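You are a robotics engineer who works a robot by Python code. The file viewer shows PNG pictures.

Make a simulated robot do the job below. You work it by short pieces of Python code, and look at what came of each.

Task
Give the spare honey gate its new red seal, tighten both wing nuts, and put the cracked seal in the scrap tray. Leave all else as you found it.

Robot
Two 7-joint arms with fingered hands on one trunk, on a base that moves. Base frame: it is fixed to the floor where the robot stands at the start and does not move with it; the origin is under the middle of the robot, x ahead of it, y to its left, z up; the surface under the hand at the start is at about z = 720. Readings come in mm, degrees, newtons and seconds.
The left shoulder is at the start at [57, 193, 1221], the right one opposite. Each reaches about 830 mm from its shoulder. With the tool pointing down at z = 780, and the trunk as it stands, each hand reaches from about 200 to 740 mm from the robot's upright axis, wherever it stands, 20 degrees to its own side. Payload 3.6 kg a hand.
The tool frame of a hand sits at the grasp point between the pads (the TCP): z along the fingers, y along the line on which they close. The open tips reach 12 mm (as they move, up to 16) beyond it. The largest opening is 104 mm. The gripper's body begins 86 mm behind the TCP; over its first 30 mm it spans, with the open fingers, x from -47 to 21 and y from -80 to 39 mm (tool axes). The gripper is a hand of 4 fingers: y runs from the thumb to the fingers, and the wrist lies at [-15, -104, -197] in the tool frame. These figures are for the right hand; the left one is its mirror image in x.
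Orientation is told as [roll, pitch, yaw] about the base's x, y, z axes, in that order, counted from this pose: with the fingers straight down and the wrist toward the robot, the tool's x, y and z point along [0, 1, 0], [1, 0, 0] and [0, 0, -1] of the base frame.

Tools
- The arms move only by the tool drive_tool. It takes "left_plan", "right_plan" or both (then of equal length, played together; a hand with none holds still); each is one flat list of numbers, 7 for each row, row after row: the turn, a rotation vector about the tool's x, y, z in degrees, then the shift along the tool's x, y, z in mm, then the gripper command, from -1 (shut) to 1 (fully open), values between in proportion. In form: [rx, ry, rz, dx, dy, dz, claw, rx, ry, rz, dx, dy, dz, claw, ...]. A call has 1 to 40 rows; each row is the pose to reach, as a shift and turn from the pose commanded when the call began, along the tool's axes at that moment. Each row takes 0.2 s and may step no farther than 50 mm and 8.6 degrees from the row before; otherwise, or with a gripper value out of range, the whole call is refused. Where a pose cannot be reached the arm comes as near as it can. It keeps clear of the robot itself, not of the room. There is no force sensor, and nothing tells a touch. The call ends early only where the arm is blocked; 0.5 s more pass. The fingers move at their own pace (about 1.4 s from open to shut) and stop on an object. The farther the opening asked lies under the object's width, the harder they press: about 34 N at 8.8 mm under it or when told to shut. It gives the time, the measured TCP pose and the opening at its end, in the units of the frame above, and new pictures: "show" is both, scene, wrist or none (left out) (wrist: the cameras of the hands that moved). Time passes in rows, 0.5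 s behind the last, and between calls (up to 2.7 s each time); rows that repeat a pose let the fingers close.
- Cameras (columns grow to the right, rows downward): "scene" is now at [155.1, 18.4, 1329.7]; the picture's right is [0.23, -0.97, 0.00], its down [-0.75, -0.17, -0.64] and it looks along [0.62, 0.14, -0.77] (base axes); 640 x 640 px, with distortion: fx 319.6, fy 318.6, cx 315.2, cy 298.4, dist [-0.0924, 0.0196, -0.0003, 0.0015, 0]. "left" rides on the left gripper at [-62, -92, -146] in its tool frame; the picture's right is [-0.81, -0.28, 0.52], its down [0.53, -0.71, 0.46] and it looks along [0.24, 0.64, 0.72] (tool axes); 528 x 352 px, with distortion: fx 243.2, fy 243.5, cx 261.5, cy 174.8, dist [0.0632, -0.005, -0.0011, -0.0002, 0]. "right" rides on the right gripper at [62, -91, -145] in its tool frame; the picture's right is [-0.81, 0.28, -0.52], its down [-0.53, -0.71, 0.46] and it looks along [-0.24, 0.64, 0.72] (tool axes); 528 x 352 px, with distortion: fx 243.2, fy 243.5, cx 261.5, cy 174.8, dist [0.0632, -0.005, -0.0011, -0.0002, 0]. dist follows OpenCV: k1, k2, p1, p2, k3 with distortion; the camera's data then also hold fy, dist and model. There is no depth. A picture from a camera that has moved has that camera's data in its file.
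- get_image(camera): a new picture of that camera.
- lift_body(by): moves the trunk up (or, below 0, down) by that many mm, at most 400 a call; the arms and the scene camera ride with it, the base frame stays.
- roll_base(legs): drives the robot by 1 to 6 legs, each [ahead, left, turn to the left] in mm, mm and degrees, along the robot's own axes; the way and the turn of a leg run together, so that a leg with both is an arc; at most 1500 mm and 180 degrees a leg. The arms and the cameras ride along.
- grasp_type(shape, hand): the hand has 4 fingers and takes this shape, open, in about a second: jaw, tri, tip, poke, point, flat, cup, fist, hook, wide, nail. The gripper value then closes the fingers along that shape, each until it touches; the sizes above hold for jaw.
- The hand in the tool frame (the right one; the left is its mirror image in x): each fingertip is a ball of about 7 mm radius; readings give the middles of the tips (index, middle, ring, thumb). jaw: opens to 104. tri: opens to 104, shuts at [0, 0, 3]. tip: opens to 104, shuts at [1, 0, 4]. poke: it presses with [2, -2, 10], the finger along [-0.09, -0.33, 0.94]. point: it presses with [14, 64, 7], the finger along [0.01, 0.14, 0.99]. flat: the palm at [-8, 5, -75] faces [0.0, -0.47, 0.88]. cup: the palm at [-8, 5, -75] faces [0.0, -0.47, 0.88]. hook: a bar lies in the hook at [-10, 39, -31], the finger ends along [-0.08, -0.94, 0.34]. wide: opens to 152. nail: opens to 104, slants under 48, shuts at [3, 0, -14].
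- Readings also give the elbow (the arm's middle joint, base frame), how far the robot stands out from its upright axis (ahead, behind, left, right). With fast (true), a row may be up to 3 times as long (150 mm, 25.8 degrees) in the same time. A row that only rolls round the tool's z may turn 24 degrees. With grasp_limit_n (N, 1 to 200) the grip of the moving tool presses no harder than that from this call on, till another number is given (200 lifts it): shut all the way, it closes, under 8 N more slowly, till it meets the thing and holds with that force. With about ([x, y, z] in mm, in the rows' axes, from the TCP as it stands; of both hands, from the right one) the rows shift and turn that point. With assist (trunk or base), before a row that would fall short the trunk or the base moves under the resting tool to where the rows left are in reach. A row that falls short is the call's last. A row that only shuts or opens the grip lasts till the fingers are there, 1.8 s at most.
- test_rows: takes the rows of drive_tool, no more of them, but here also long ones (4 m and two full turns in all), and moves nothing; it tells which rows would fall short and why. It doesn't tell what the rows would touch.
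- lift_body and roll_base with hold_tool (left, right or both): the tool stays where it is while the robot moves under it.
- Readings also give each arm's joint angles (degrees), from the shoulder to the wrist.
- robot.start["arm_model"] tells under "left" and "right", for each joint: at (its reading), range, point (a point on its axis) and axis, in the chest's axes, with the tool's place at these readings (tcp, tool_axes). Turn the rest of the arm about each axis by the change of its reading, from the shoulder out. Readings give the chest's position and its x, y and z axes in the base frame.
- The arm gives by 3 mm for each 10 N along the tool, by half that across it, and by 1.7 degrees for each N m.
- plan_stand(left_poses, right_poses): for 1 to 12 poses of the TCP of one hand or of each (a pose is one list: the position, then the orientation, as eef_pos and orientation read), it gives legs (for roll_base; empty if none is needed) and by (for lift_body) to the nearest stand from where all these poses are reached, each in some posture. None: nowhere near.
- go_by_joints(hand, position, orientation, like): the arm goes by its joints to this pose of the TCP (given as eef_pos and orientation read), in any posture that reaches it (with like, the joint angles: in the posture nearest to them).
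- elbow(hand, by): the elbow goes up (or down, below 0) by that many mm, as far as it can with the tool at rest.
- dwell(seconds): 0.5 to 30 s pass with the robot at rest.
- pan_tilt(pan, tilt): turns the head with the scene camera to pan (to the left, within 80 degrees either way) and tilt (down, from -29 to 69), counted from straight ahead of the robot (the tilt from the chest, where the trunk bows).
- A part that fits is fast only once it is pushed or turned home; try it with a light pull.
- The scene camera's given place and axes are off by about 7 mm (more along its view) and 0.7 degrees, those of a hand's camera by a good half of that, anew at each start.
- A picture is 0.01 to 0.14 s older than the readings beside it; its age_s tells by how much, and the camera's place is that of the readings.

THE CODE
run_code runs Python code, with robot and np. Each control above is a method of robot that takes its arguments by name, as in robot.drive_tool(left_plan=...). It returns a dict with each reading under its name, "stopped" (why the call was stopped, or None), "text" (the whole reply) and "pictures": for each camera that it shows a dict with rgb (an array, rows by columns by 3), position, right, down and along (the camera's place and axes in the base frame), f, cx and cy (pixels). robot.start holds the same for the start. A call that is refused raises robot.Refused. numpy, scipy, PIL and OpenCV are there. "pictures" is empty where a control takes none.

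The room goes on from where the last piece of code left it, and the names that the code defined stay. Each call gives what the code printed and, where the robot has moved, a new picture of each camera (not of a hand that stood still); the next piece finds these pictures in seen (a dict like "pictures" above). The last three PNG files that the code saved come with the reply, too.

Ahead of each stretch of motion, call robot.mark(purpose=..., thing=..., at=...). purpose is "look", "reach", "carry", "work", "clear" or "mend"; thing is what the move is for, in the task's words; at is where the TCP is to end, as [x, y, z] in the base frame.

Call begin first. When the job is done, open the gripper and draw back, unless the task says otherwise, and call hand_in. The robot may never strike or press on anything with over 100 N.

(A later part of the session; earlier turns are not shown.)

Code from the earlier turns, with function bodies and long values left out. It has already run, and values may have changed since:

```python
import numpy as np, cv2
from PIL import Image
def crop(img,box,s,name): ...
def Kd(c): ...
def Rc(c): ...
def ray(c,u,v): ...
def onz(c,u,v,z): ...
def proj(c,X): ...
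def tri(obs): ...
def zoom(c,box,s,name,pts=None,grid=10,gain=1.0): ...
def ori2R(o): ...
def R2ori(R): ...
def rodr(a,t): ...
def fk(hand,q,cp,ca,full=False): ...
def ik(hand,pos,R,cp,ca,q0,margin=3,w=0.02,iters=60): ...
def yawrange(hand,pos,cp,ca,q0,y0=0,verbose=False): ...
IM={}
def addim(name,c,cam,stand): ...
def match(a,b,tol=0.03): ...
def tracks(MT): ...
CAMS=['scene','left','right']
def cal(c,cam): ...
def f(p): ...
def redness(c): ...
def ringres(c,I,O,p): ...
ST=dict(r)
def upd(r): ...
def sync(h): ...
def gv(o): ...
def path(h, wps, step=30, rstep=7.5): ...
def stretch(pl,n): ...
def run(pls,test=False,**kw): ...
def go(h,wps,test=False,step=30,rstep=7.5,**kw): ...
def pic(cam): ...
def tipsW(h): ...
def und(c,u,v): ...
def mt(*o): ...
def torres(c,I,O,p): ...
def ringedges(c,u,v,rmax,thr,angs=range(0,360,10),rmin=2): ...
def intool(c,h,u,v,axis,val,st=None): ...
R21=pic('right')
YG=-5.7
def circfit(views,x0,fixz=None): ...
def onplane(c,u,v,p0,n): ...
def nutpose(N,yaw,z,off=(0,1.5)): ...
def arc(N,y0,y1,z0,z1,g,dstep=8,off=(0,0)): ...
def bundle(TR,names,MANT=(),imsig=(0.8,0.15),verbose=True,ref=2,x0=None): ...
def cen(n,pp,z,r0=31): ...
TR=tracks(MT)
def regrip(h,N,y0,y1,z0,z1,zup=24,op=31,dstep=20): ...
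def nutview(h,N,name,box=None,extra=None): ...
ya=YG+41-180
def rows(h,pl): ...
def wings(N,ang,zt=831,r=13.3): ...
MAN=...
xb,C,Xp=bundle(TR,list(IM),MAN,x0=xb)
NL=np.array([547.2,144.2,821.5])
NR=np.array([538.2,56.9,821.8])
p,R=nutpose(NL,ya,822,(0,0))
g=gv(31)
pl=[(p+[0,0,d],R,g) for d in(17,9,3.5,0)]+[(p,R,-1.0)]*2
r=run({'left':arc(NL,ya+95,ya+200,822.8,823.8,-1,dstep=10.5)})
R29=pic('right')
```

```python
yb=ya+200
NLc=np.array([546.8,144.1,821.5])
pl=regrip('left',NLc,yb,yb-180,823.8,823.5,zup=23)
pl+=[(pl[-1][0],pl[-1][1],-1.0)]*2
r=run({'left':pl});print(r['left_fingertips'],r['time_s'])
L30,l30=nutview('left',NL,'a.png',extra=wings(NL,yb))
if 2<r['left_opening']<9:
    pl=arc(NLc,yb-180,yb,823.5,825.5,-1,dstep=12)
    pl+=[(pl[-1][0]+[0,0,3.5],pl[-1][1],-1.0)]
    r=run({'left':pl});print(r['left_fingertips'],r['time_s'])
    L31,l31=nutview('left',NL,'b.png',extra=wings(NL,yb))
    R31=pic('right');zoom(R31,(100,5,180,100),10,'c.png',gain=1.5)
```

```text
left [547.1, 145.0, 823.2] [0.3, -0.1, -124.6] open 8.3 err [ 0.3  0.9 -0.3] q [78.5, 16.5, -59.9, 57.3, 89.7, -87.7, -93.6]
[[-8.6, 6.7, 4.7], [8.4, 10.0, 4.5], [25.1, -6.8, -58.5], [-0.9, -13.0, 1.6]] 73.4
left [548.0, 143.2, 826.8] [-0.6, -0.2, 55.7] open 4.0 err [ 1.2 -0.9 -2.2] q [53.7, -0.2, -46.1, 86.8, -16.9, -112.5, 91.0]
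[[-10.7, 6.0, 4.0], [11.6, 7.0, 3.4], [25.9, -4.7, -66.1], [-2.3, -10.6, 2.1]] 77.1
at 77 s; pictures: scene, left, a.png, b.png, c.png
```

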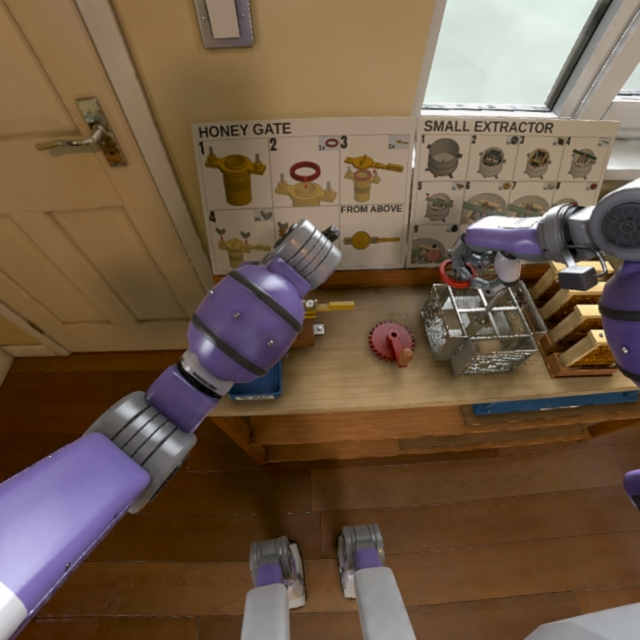

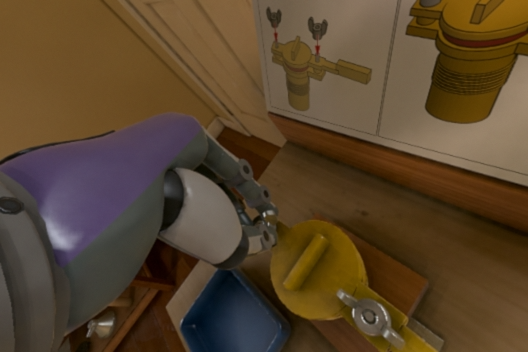

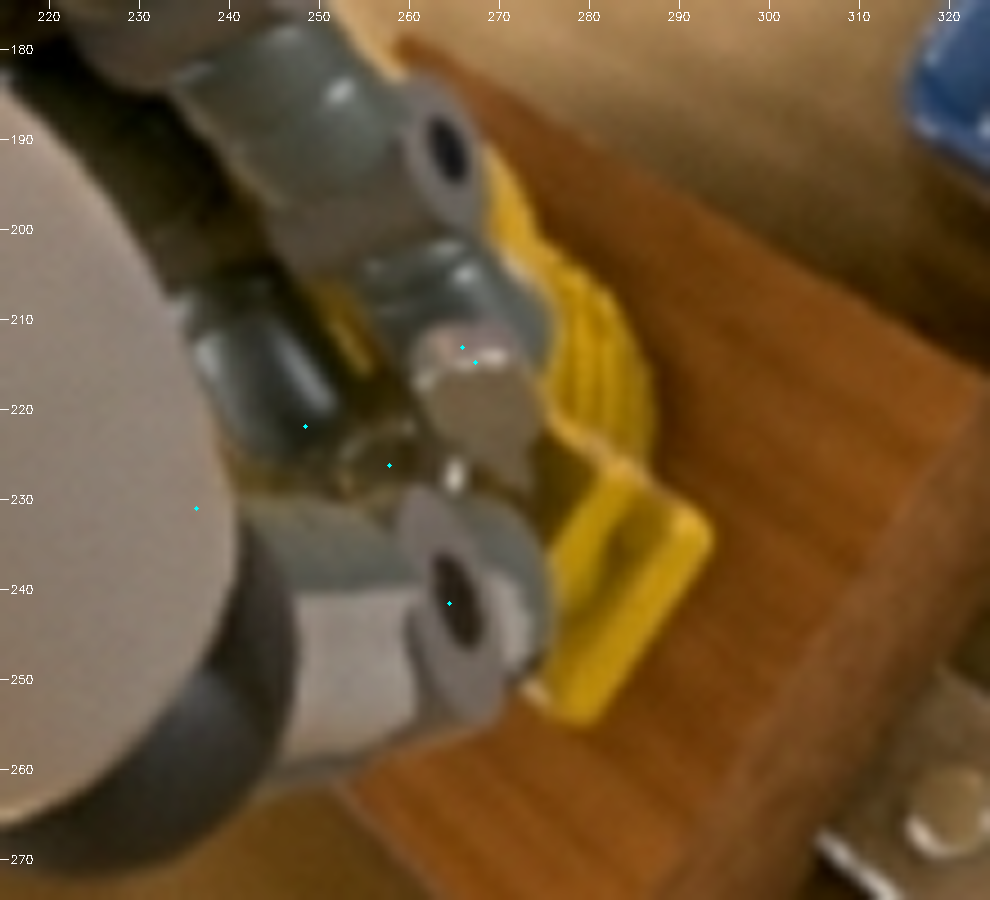

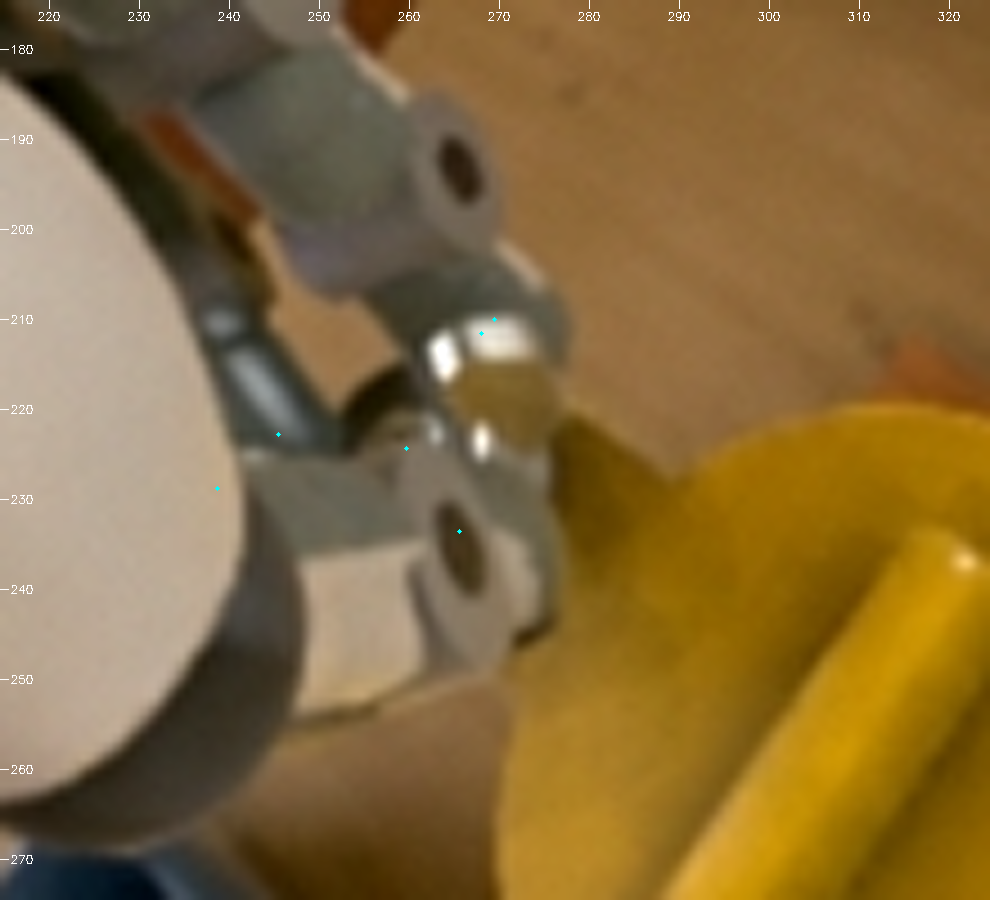

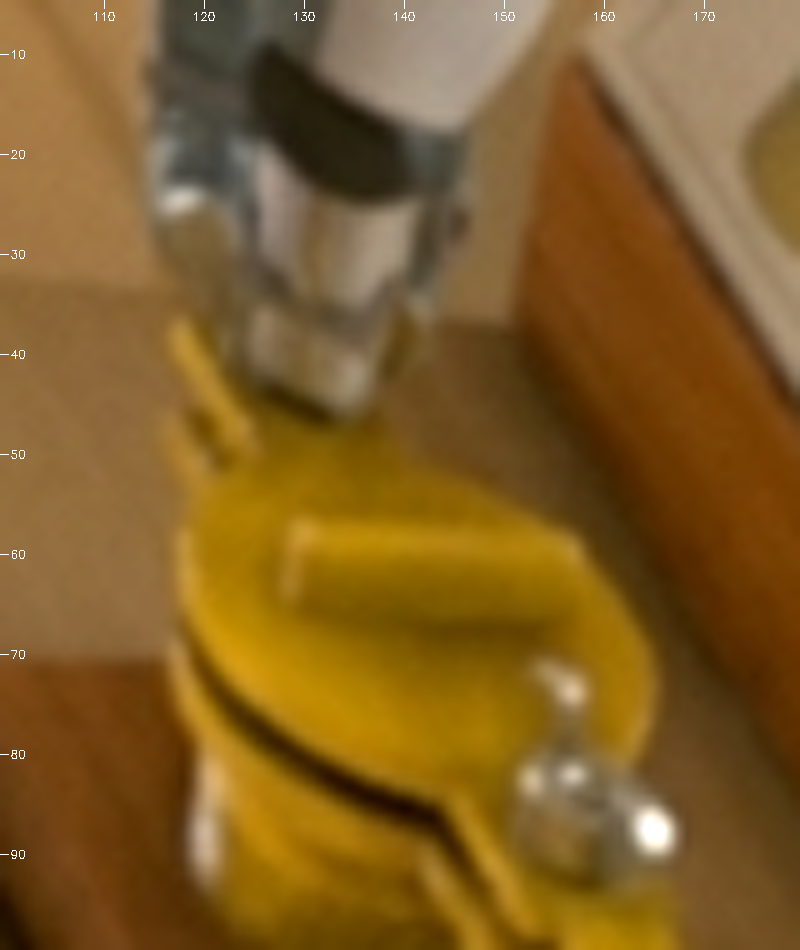

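```python
pl=regrip('left',NLc,yb,yb-180,826,823.8,zup=21)
pl[0]=(pl[0][0]-[0,0,2.5],)+pl[0][1:]
r=run({'left':pl[:-4]});print(r['left_fingertips'],r['time_s'])
L32,l32=nutview('left',NL,'a.png',extra=wings(NL,yb))
R32=pic('right');r32=cal(R32,'right');zoom(R32,(100,5,180,100),10,'b.png',gain=1.5,pts=proj(r32,np.r_[wings(NL,yb),[NL,NR],wings(NR,YG)]))
```

```text
left [545.7, 143.2, 848.5] [0.3, -0.1, -124.6] open 31.3 err [-1.1 -0.9  1.5] q [79.8, 17.8, -59.3, 61.1, 90.7, -89.3, -90.3]
[[-9.0, 21.3, 3.6], [9.9, 21.0, 3.7], [25.4, -7.0, -55.2], [-0.5, -24.1, 3.2]] 80.0
at 80 s; pictures: scene, left, a.png, b.png
```

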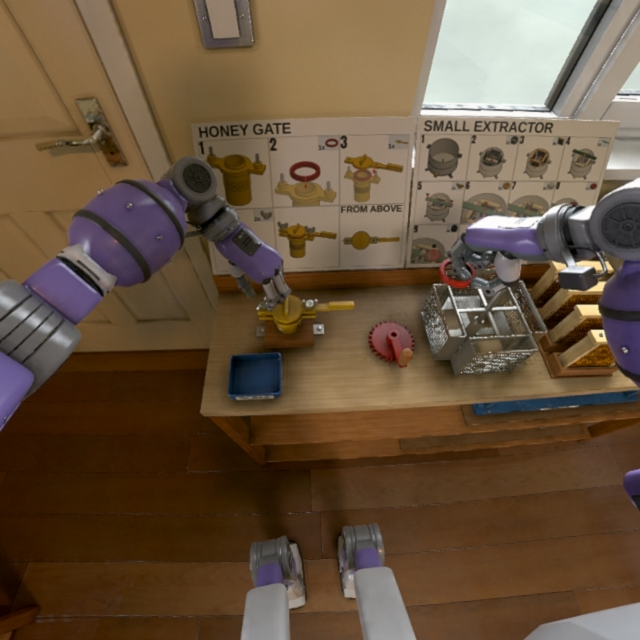

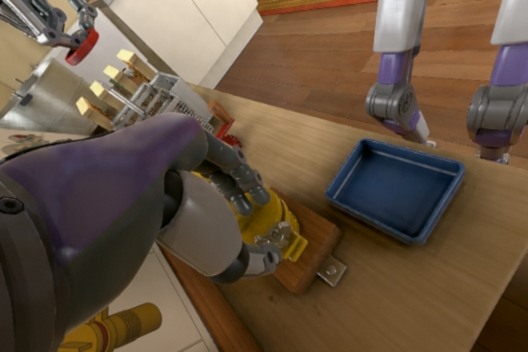

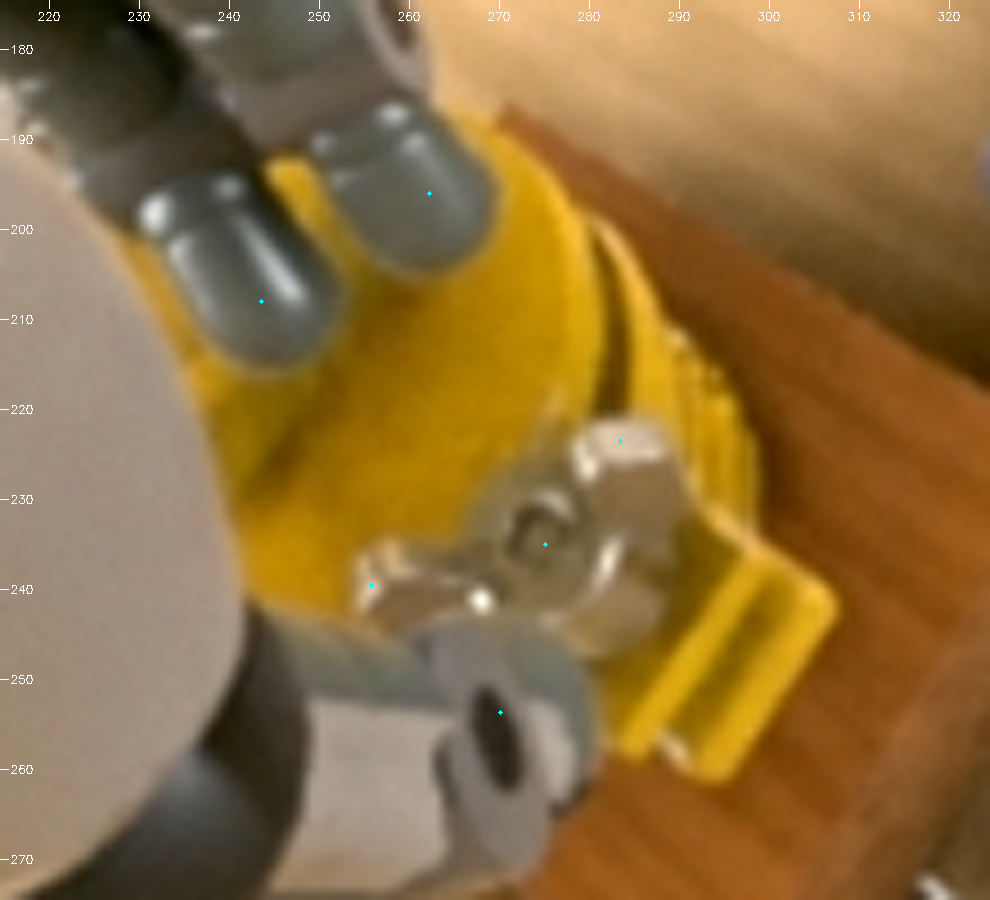

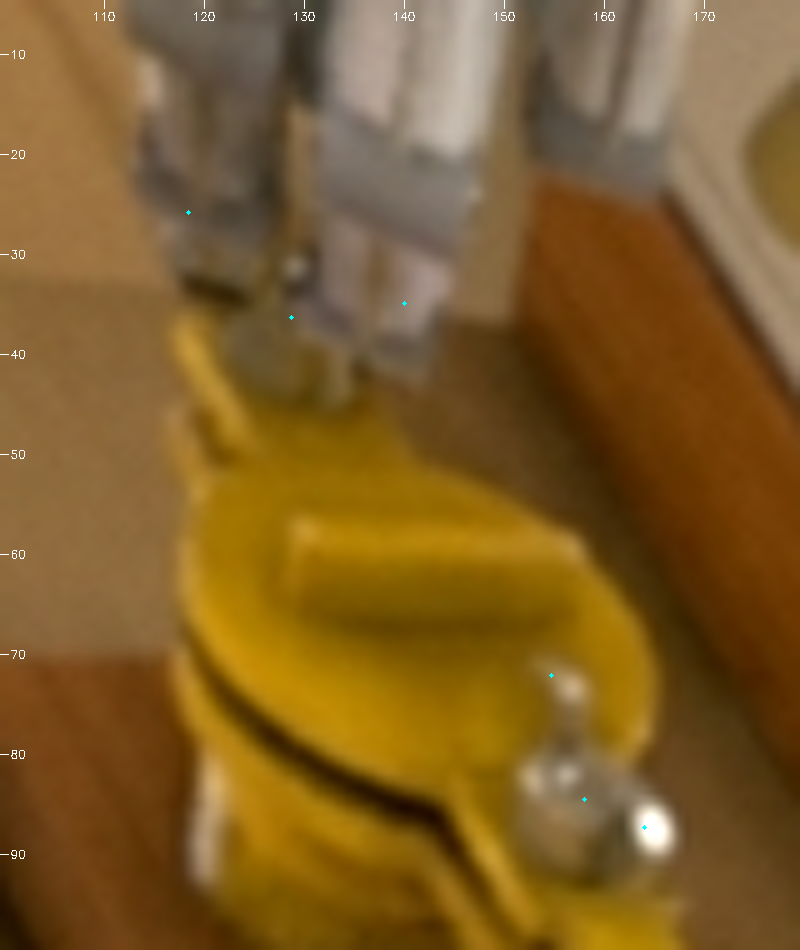

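```python
pl2=pl[-4:]+[(pl[-1][0],pl[-1][1],-1.0)]*2
r=run({'left':pl2});print(r['left_fingertips'],r['time_s'])
L33,l33=nutview('left',NL,'a.png',extra=wings(NL,yb))
def unscrew(h,N,y0,y1,z0,z1,pull=3.5):
    pl=arc(N,y0,y1,z0,z1,-1,dstep=12)
    pl+=[(pl[-1][0]+[0,0,pull],pl[-1][1],-1.0)]
    r=run({h:pl});print(r[h+'_fingertips'],r['time_s'],'fk',fk(h,r[h+'_joint angles'],ST['chest position'],ST['chest axes'])[0].round(1));return r
if 2<r['left_opening']<10:
    r=unscrew('left',NLc,yb-180,yb,823.8,825.5)
    L34,l34=nutview('left',NL,'b.png',extra=wings(NL,yb))
    R34=pic('right');zoom(R34,(100,5,180,100),10,'c.png',gain=1.5)
```

```text
left [545.2, 144.1, 823.2] [0.2, -0.1, -124.5] open 4.7 err [-1.6  0.  -0.6] q [78.3, 16.5, -59.7, 57.2, 89.5, -87.6, -93.6]
[[-9.1, 6.6, 4.2], [8.9, 10.0, 4.2], [25.9, -7.0, -60.0], [-1.0, -13.3, 2.8]] 82.6
left [546.0, 143.2, 828.2] [0.0, -0.1, 55.7] open 2.8 err [-0.8 -0.9 -0.8] q [53.6, -0.6, -45.7, 86.3, -17.2, -112.6, 90.4]
[[-9.0, 8.6, 4.4], [10.7, 6.2, 3.5], [24.6, -4.4, -66.1], [-6.1, -9.8, 2.2]] 86.3 fk [546.1 144.4 826.7]
at 86 s; pictures: scene, left, a.png, b.png, c.png
```

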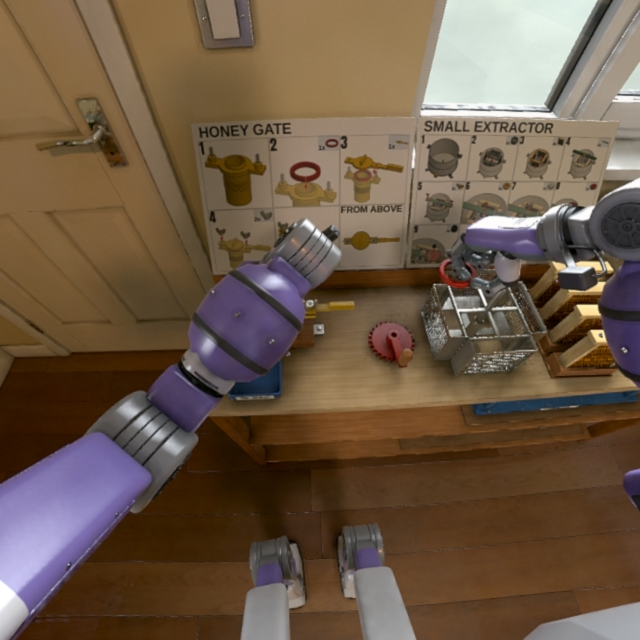

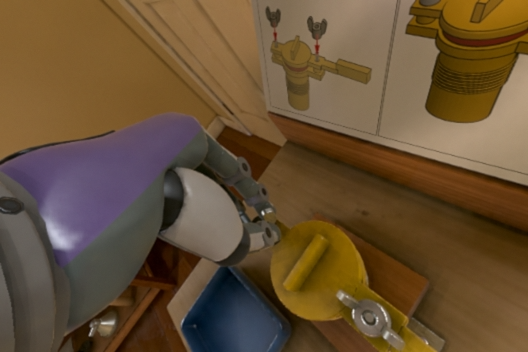

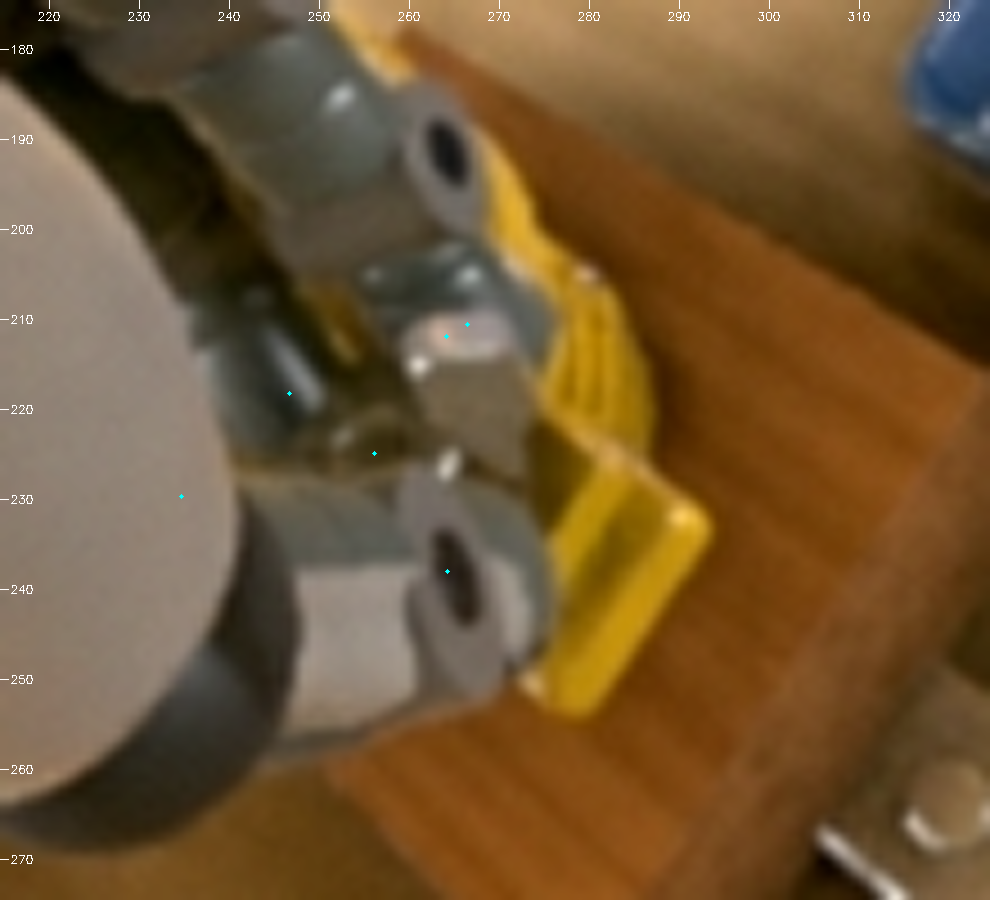

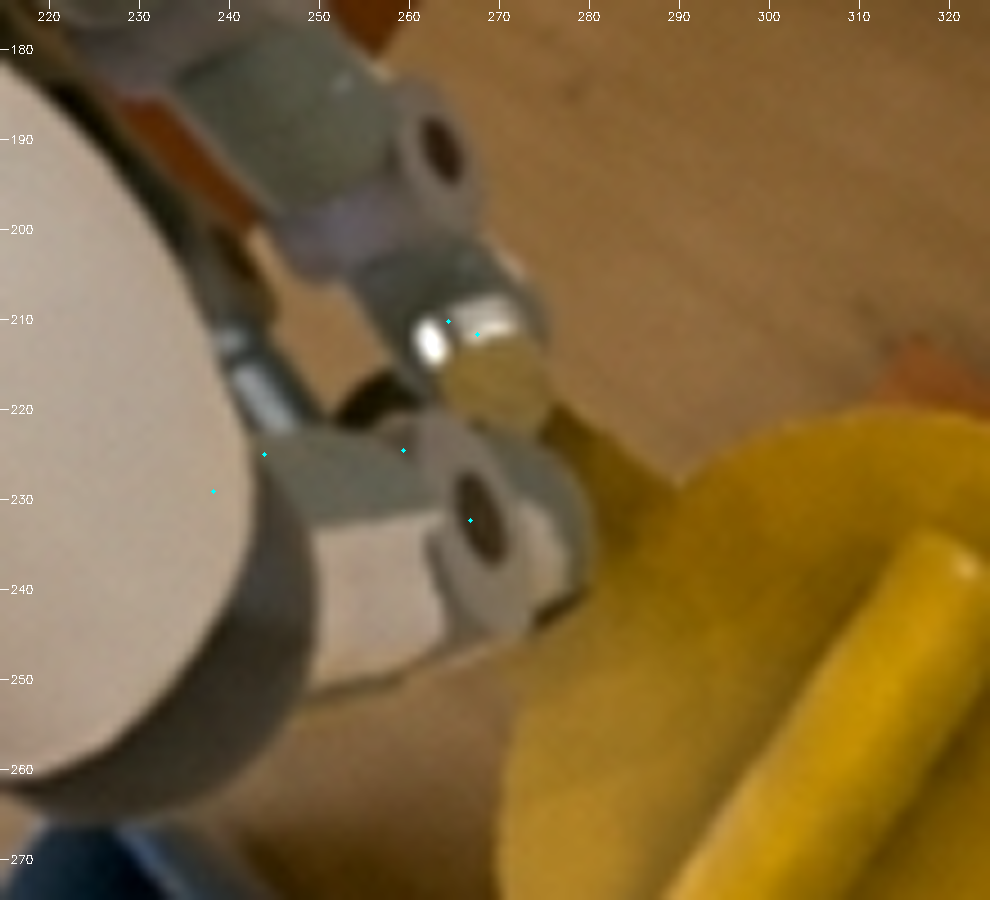

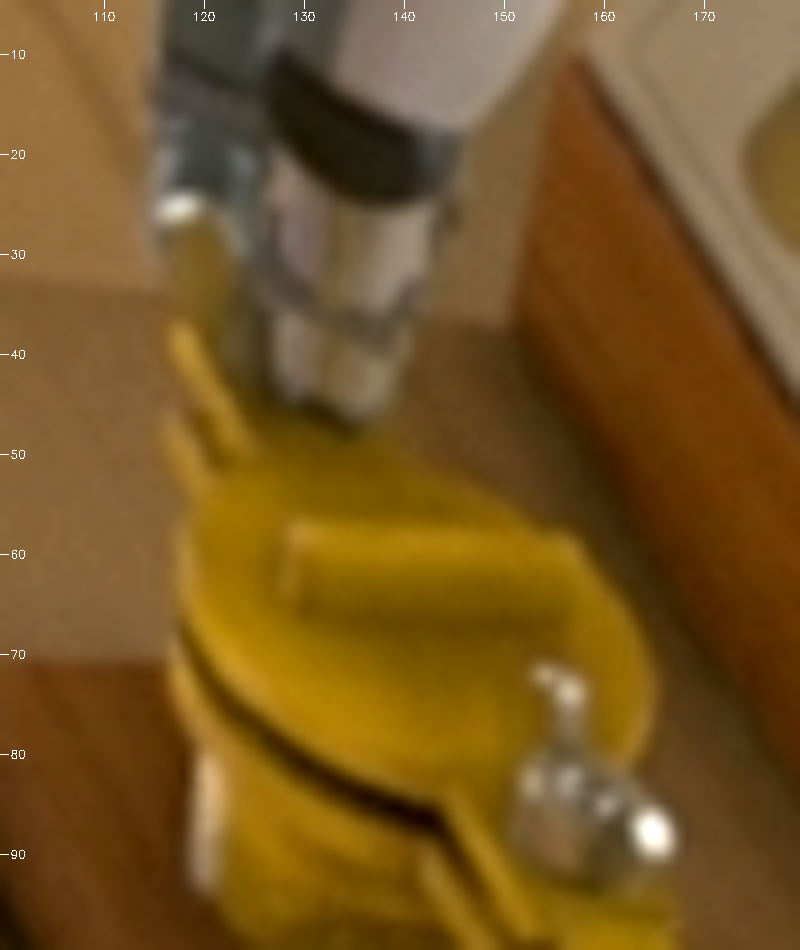

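```python
NLc=np.array([547.0,144.2,821.5])
pl=regrip('left',NLc,yb,yb-180,826,823.8,zup=21)
pl[0]=(pl[0][0]-[0,0,2.5],)+pl[0][1:]
pl+=[(pl[-1][0],pl[-1][1],-1.0)]*2
r=run({'left':pl});print(r['left_fingertips'],r['time_s'])
L35,l35=nutview('left',NL,'a.png',extra=wings(NL,yb))
if 2<r['left_opening']<10:
    pl=arc(NLc,yb-180,yb-120,823.8,826,-1,dstep=12)+arc(NLc,yb-120,yb,826,829,-1,dstep=12)
    r=run({'left':pl});print(r['left_fingertips'],r['time_s'],'fk',fk('left',r['left_joint angles'],ST['chest position'],ST['chest axes'])[0].round(1))
    L36,l36=nutview('left',NL,'b.png',extra=wings(NL,yb))
    R36=pic('right');zoom(R36,(100,5,180,100),10,'c.png',gain=1.5)
```

```text
left [546.8, 143.6, 824.7] [0.0, 0.0, -124.5] open 7.7 err [-0.2 -0.6  0.9] q [78.8, 16.4, -60.3, 57.1, 89.9, -87.7, -93.4]
[[-8.3, 7.9, 3.6], [8.5, 8.9, 3.8], [24.6, -7.1, -57.6], [-0.5, -14.3, 3.0]] 91.5
left [546.2, 148.3, 825.6] [-0.2, 0.0, 55.6] open 4.9 err [-0.8  4.1 -3.4] q [52.3, -1.3, -43.8, 87.0, -19.6, -112.1, 88.5]
[[-9.1, 8.8, 4.0], [5.0, 8.4, 4.6], [24.6, -4.6, -66.4], [1.1, -13.5, 2.8]] 95.0 fk [545.7 148.  826.6]
at 95 s; pictures: scene, a.png, b.png, c.png
```

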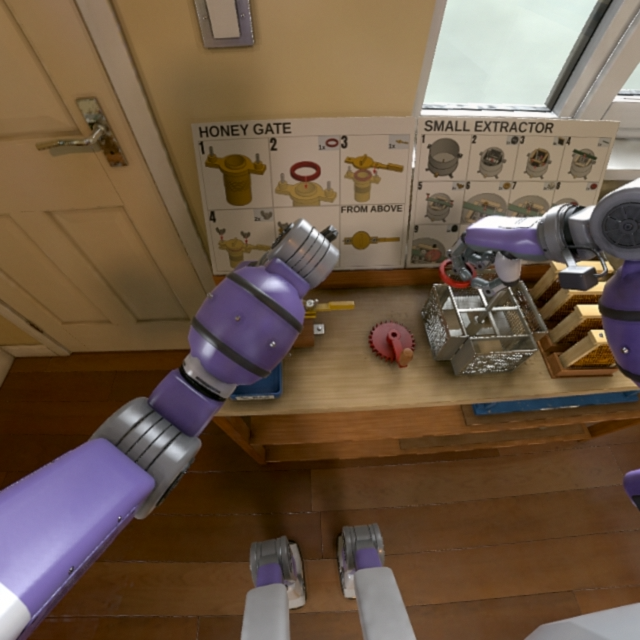

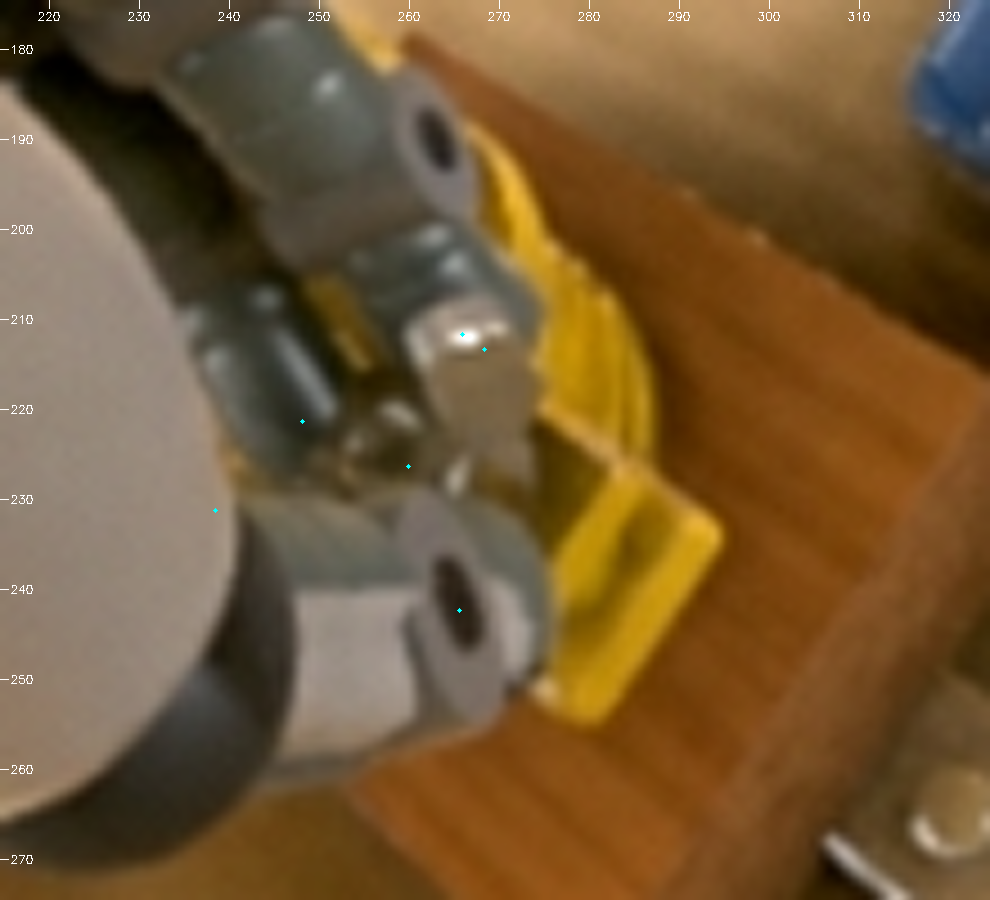

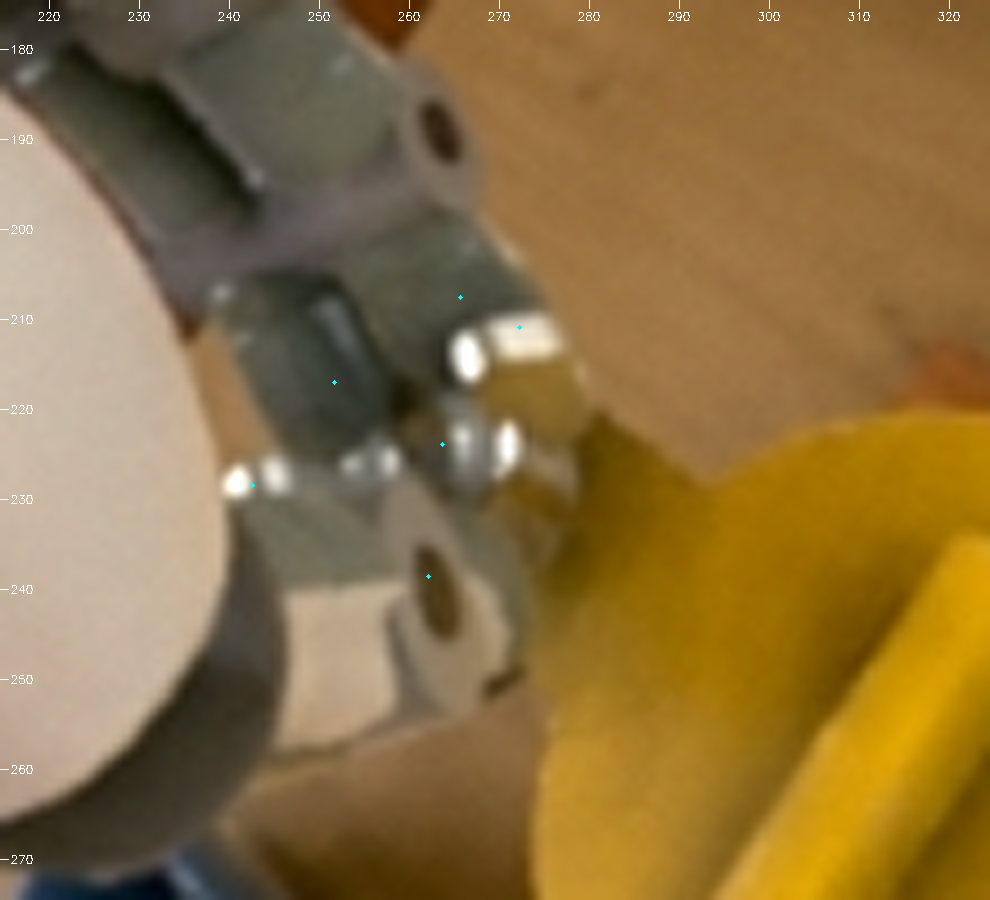

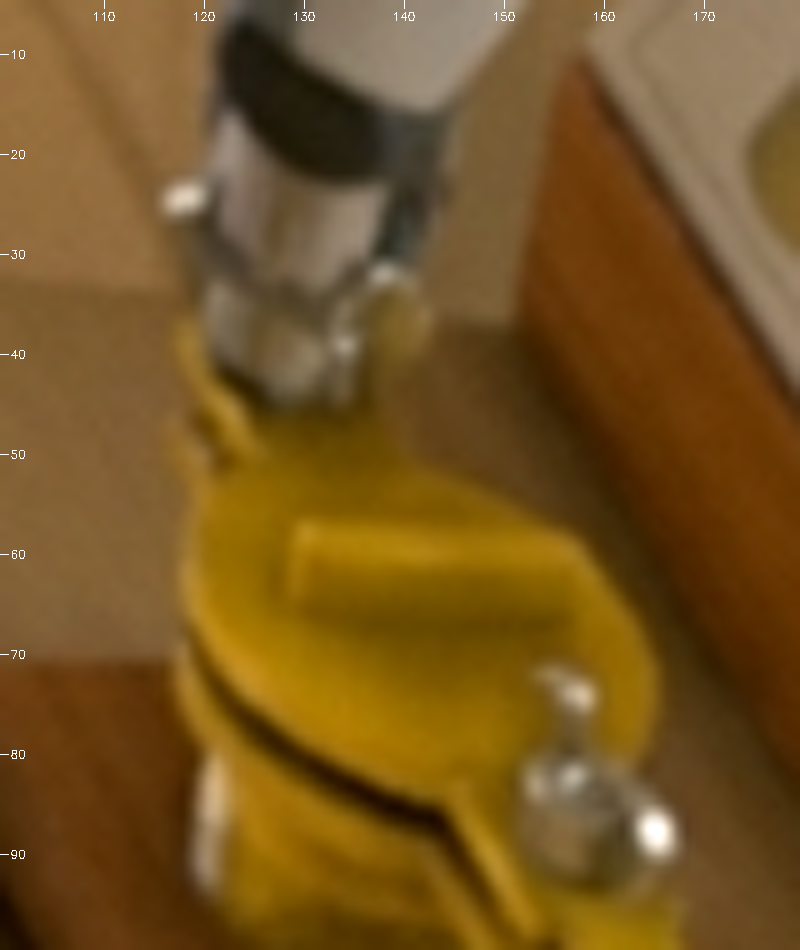

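```python
pl=regrip('left',NLc,yb,yb-180,826,823.8,zup=21)
pl[0]=(pl[0][0]-[0,0,2.5],)+pl[0][1:]
r=run({'left':pl[:-4]});print(r['left_fingertips'],r['time_s'])
L37=pic('left');R37=pic('right')
def side(imgs,box,s,name,gain=1.5):
    o=[]
    for c in imgs:
        zoom(c,box,s,'_t.png',gain=gain);o.append(np.array(Image.open('_t.png')))
    Image.fromarray(np.hstack(o)).save(name)
    import os;os.remove('_t.png')
side([L32,L37],(250,210,310,270),11,'a.png')
side([R21,R29,R32,R36,R37],(112,18,146,56),8,'b.png')
```

```text
left [546.5, 145.0, 847.2] [0.3, -0.2, -124.8] open 30.9 err [-0.5  0.8  0.2] q [79.7, 17.6, -59.2, 60.6, 90.5, -89.4, -90.8]
[[-9.5, 23.2, 3.5], [7.8, 22.7, 3.9], [23.9, -6.9, -55.1], [-0.1, -23.5, 3.1]] 98.5
at 99 s; pictures: scene, left, a.png, b.png
```

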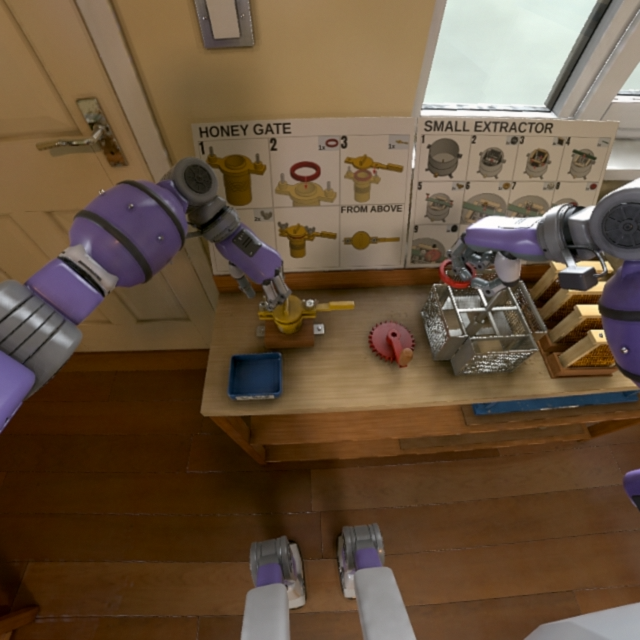

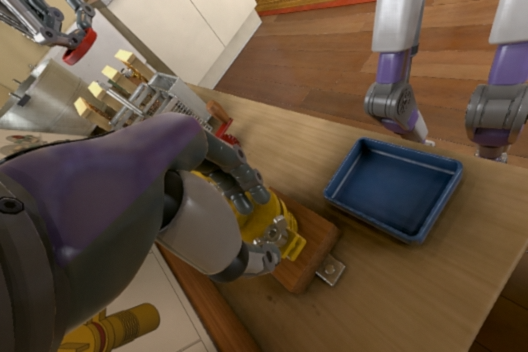

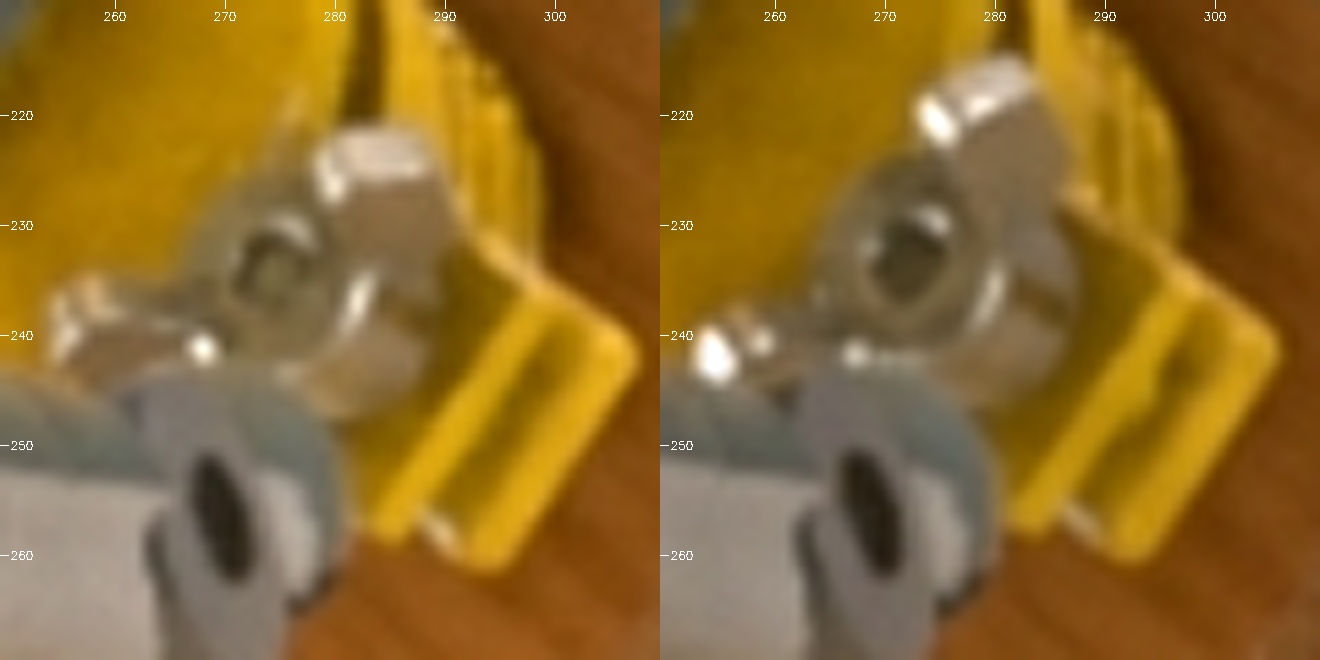

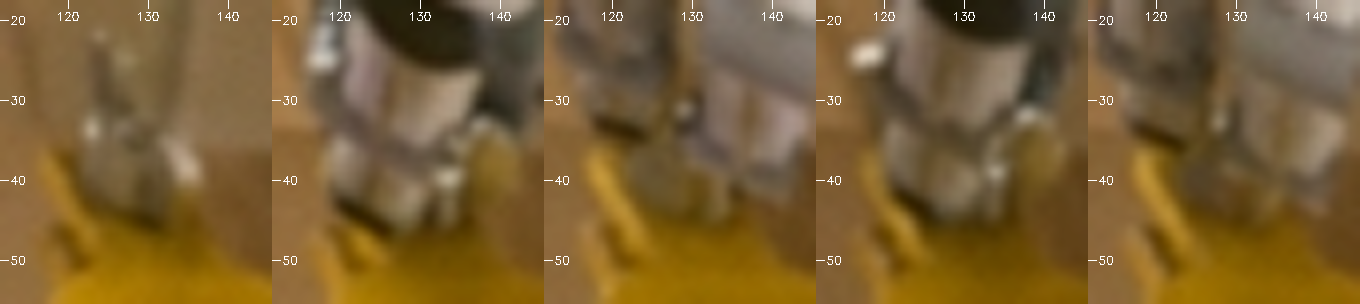

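```python
def wingang(c,q1,q2,z=831):
    a=onz(c,*q1,z);b=onz(c,*q2,z);d=a-b;return (np.degrees(np.arctan2(d[1],d[0]))-90),((a+b)/2).round(1),np.linalg.norm(d).round(1)
l37=cal(L37,'left')
print(wingang(l32,(283.5,223.3),(256.5,238)),wingang(l37,(279.5,217.3),(255.5,240.5)))
print('px per mm',proj(r32,NL+[0,0,1])-proj(r32,NL),proj(l37,NL+[0,0,1])-proj(l37,NL))
def blob(c,u,v,r=3):
    g=c['rgb'].astype(float).sum(2)[v-r:v+r+1,u-r:u+r+1];g=np.clip(g-(g.max()+np.median(g))/2,0,None)
    yy,xx=np.mgrid[v-r:v+r+1,u-r:u+r+1];return round((g*xx).sum()/g.sum(),2),round((g*yy).sum()/g.sum(),2)
for n,c in(('241',R29),('421',R31),('601',R34),('781',R36)): print(n,blob(c,118,24),blob(c,165,87))
print(blob(R29,133,40),blob(R36,134,39),blob(R29,138,33),blob(R36,138,32))
```

```text
(np.float64(53.78877193201524), array([546.4, 144.1, 831. ]), np.float64(25.7)) (np.float64(70.36935146657783), array([545. , 143.1, 831. ]), np.float64(26.6))
px per mm [[ 0.07541986 -0.60409417]] [[-0.59986681 -0.33982954]]
241 (np.float64(117.73), np.float64(24.43)) (np.float64(165.17), np.float64(87.78))
421 (np.float64(117.44), np.float64(24.5)) (np.float64(164.88), np.float64(87.51))
601 (np.float64(117.21), np.float64(25.36)) (np.float64(164.79), np.float64(87.79))
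781 (np.float64(117.93), np.float64(24.35)) (np.float64(165.1), np.float64(87.69))
(np.float64(133.55), np.float64(39.68)) (np.float64(133.73), np.float64(39.06)) (np.float64(135.14), np.float64(30.8)) (np.float64(137.35), np.float64(31.37))
at 99 s; pictures: none, as the robot has not moved
```

```python
ya=70.4-180
p,R=nutpose(NLc,ya,824,(0,0));g=gv(31)
pl=[nutpose(NLc,ya-7,841,(0,0))+(g,)]+[(p+[0,0,d],R,g) for d in(9,3.5,0)]+[(p,R,-1.0)]*2
r=run({'left':pl},grasp_limit_n=14);print(r['left_fingertips'],r['time_s'])
L38=pic('left')
r=run({'left':arc(NLc,ya,ya+70,824,829,-1,dstep=10)});print(r['left_fingertips'],r['time_s'],'fk',fk('left',r['left_joint angles'],ST['chest position'],ST['chest axes'])[0].round(1))
L39=pic('left');R39=pic('right');S39=pic('scene')
side([L38,L39],(235,195,295,260),11,'a.png')
zoom(S39,(240,275,320,335),12,'b.png',gain=1.4)
```

```text
left [545.5, 143.1, 823.4] [0.0, -0.1, -109.8] open 7.8 err [-1.5 -1.1 -0.6] q [74.2, 21.2, -57.1, 66.6, 87.1, -79.8, -78.3]
[[-8.3, 7.9, 4.5], [8.8, 8.1, 3.4], [25.0, -6.9, -62.2], [-1.0, -14.4, 2.5]] 101.6
left [545.5, 142.4, 825.8] [-0.2, -0.1, -39.5] open 5.5 err [-1.5 -1.8 -3.2] q [57.2, 30.2, -51.9, 101.3, 37.3, -62.6, 12.8]
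[[-8.2, 6.4, 3.6], [10.1, 8.6, 4.0], [25.1, -4.3, -66.0], [0.7, -12.9, 1.7]] 103.5 fk [545.7 144.8 825.1]
at 103 s; pictures: scene, left, a.png, b.png
```

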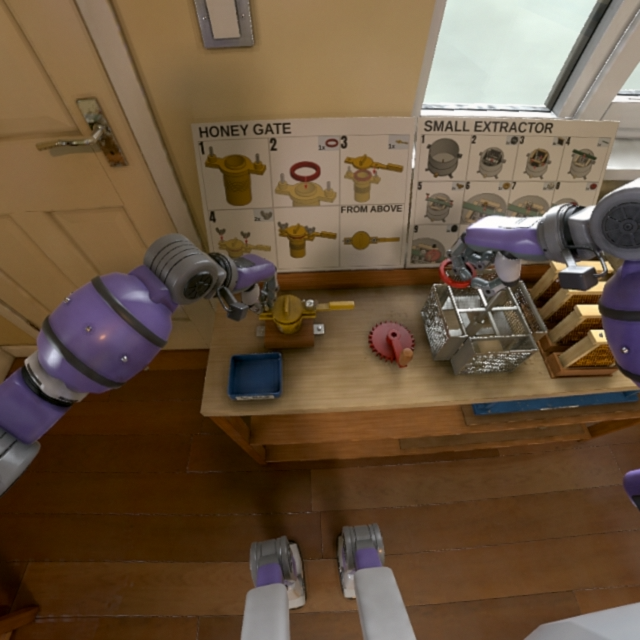

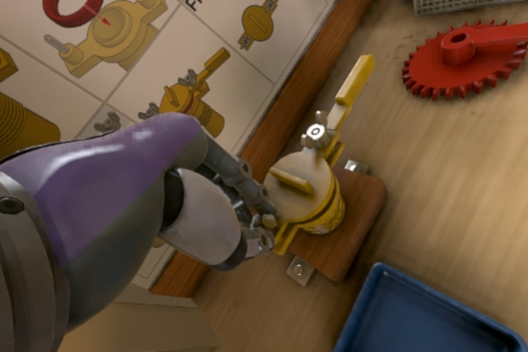

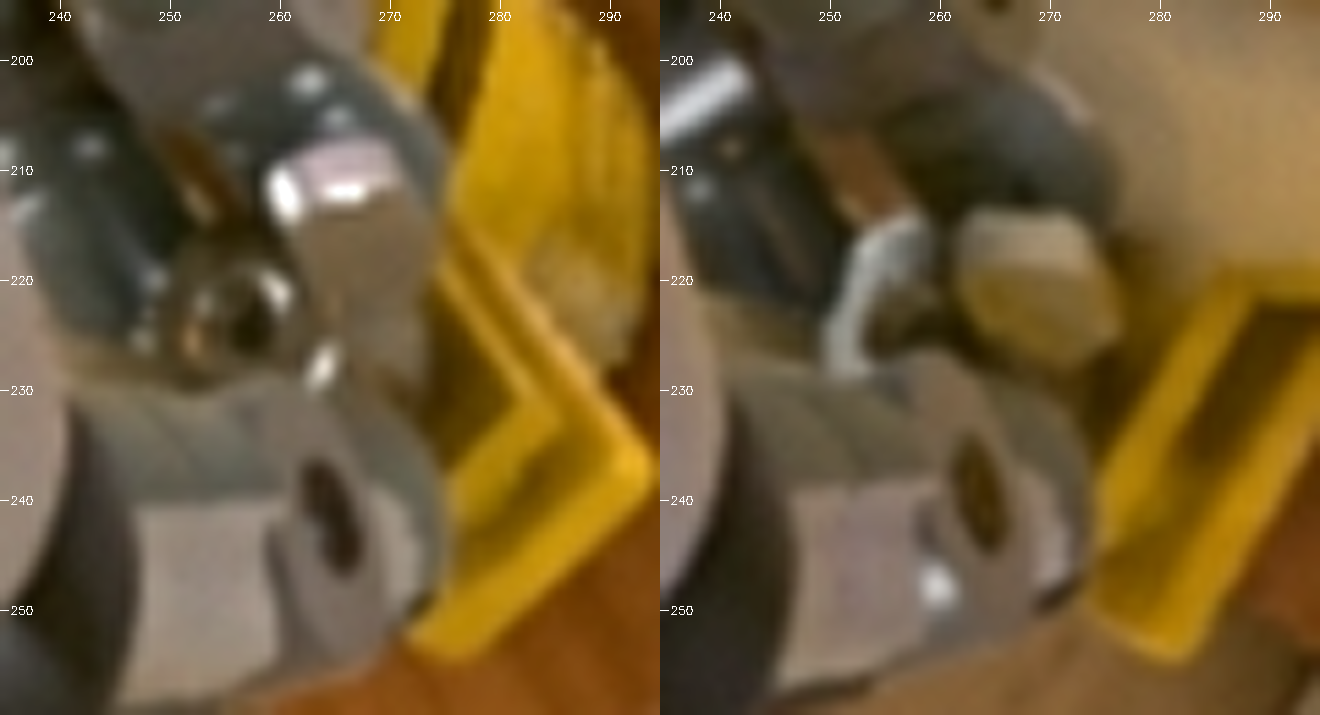

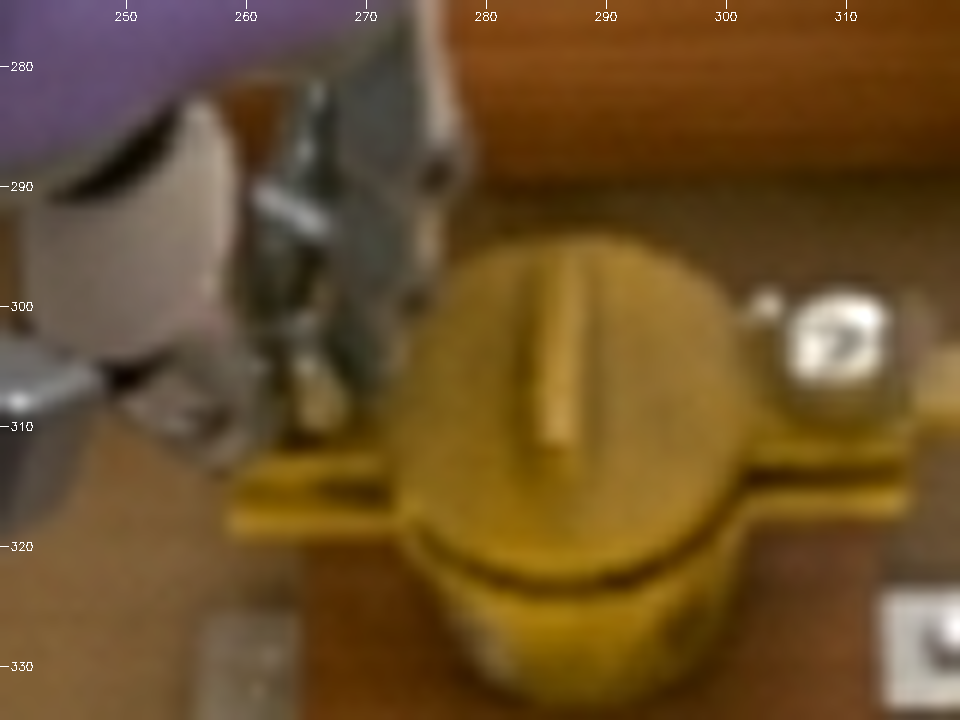

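```python
r=run({'left':arc(NLc,ya+70,60,829,828.5,-1,dstep=10)});print(r['left_fingertips'],r['time_s'],'fk',fk('left',r['left_joint angles'],ST['chest position'],ST['chest axes'])[0].round(1))
L40=pic('left');R40=pic('right')
side([L36,L40],(235,195,295,260),11,'a.png')
side([R21,R29,R36,R40],(110,14,150,56),8,'b.png')
```

```text
left [547.8, 142.5, 826.3] [-0.4, -0.2, 60.2] open 6.2 err [ 0.8 -1.7 -2.2] q [54.1, -2.3, -44.8, 84.0, -18.6, -114.0, 93.4]
[[-8.2, 6.4, 3.6], [10.1, 8.6, 4.0], [25.1, -4.3, -66.0], [0.0, -11.4, 2.4]] 105.8 fk [547.4 144.8 826.9]
at 106 s; pictures: scene, left, a.png, b.png
```

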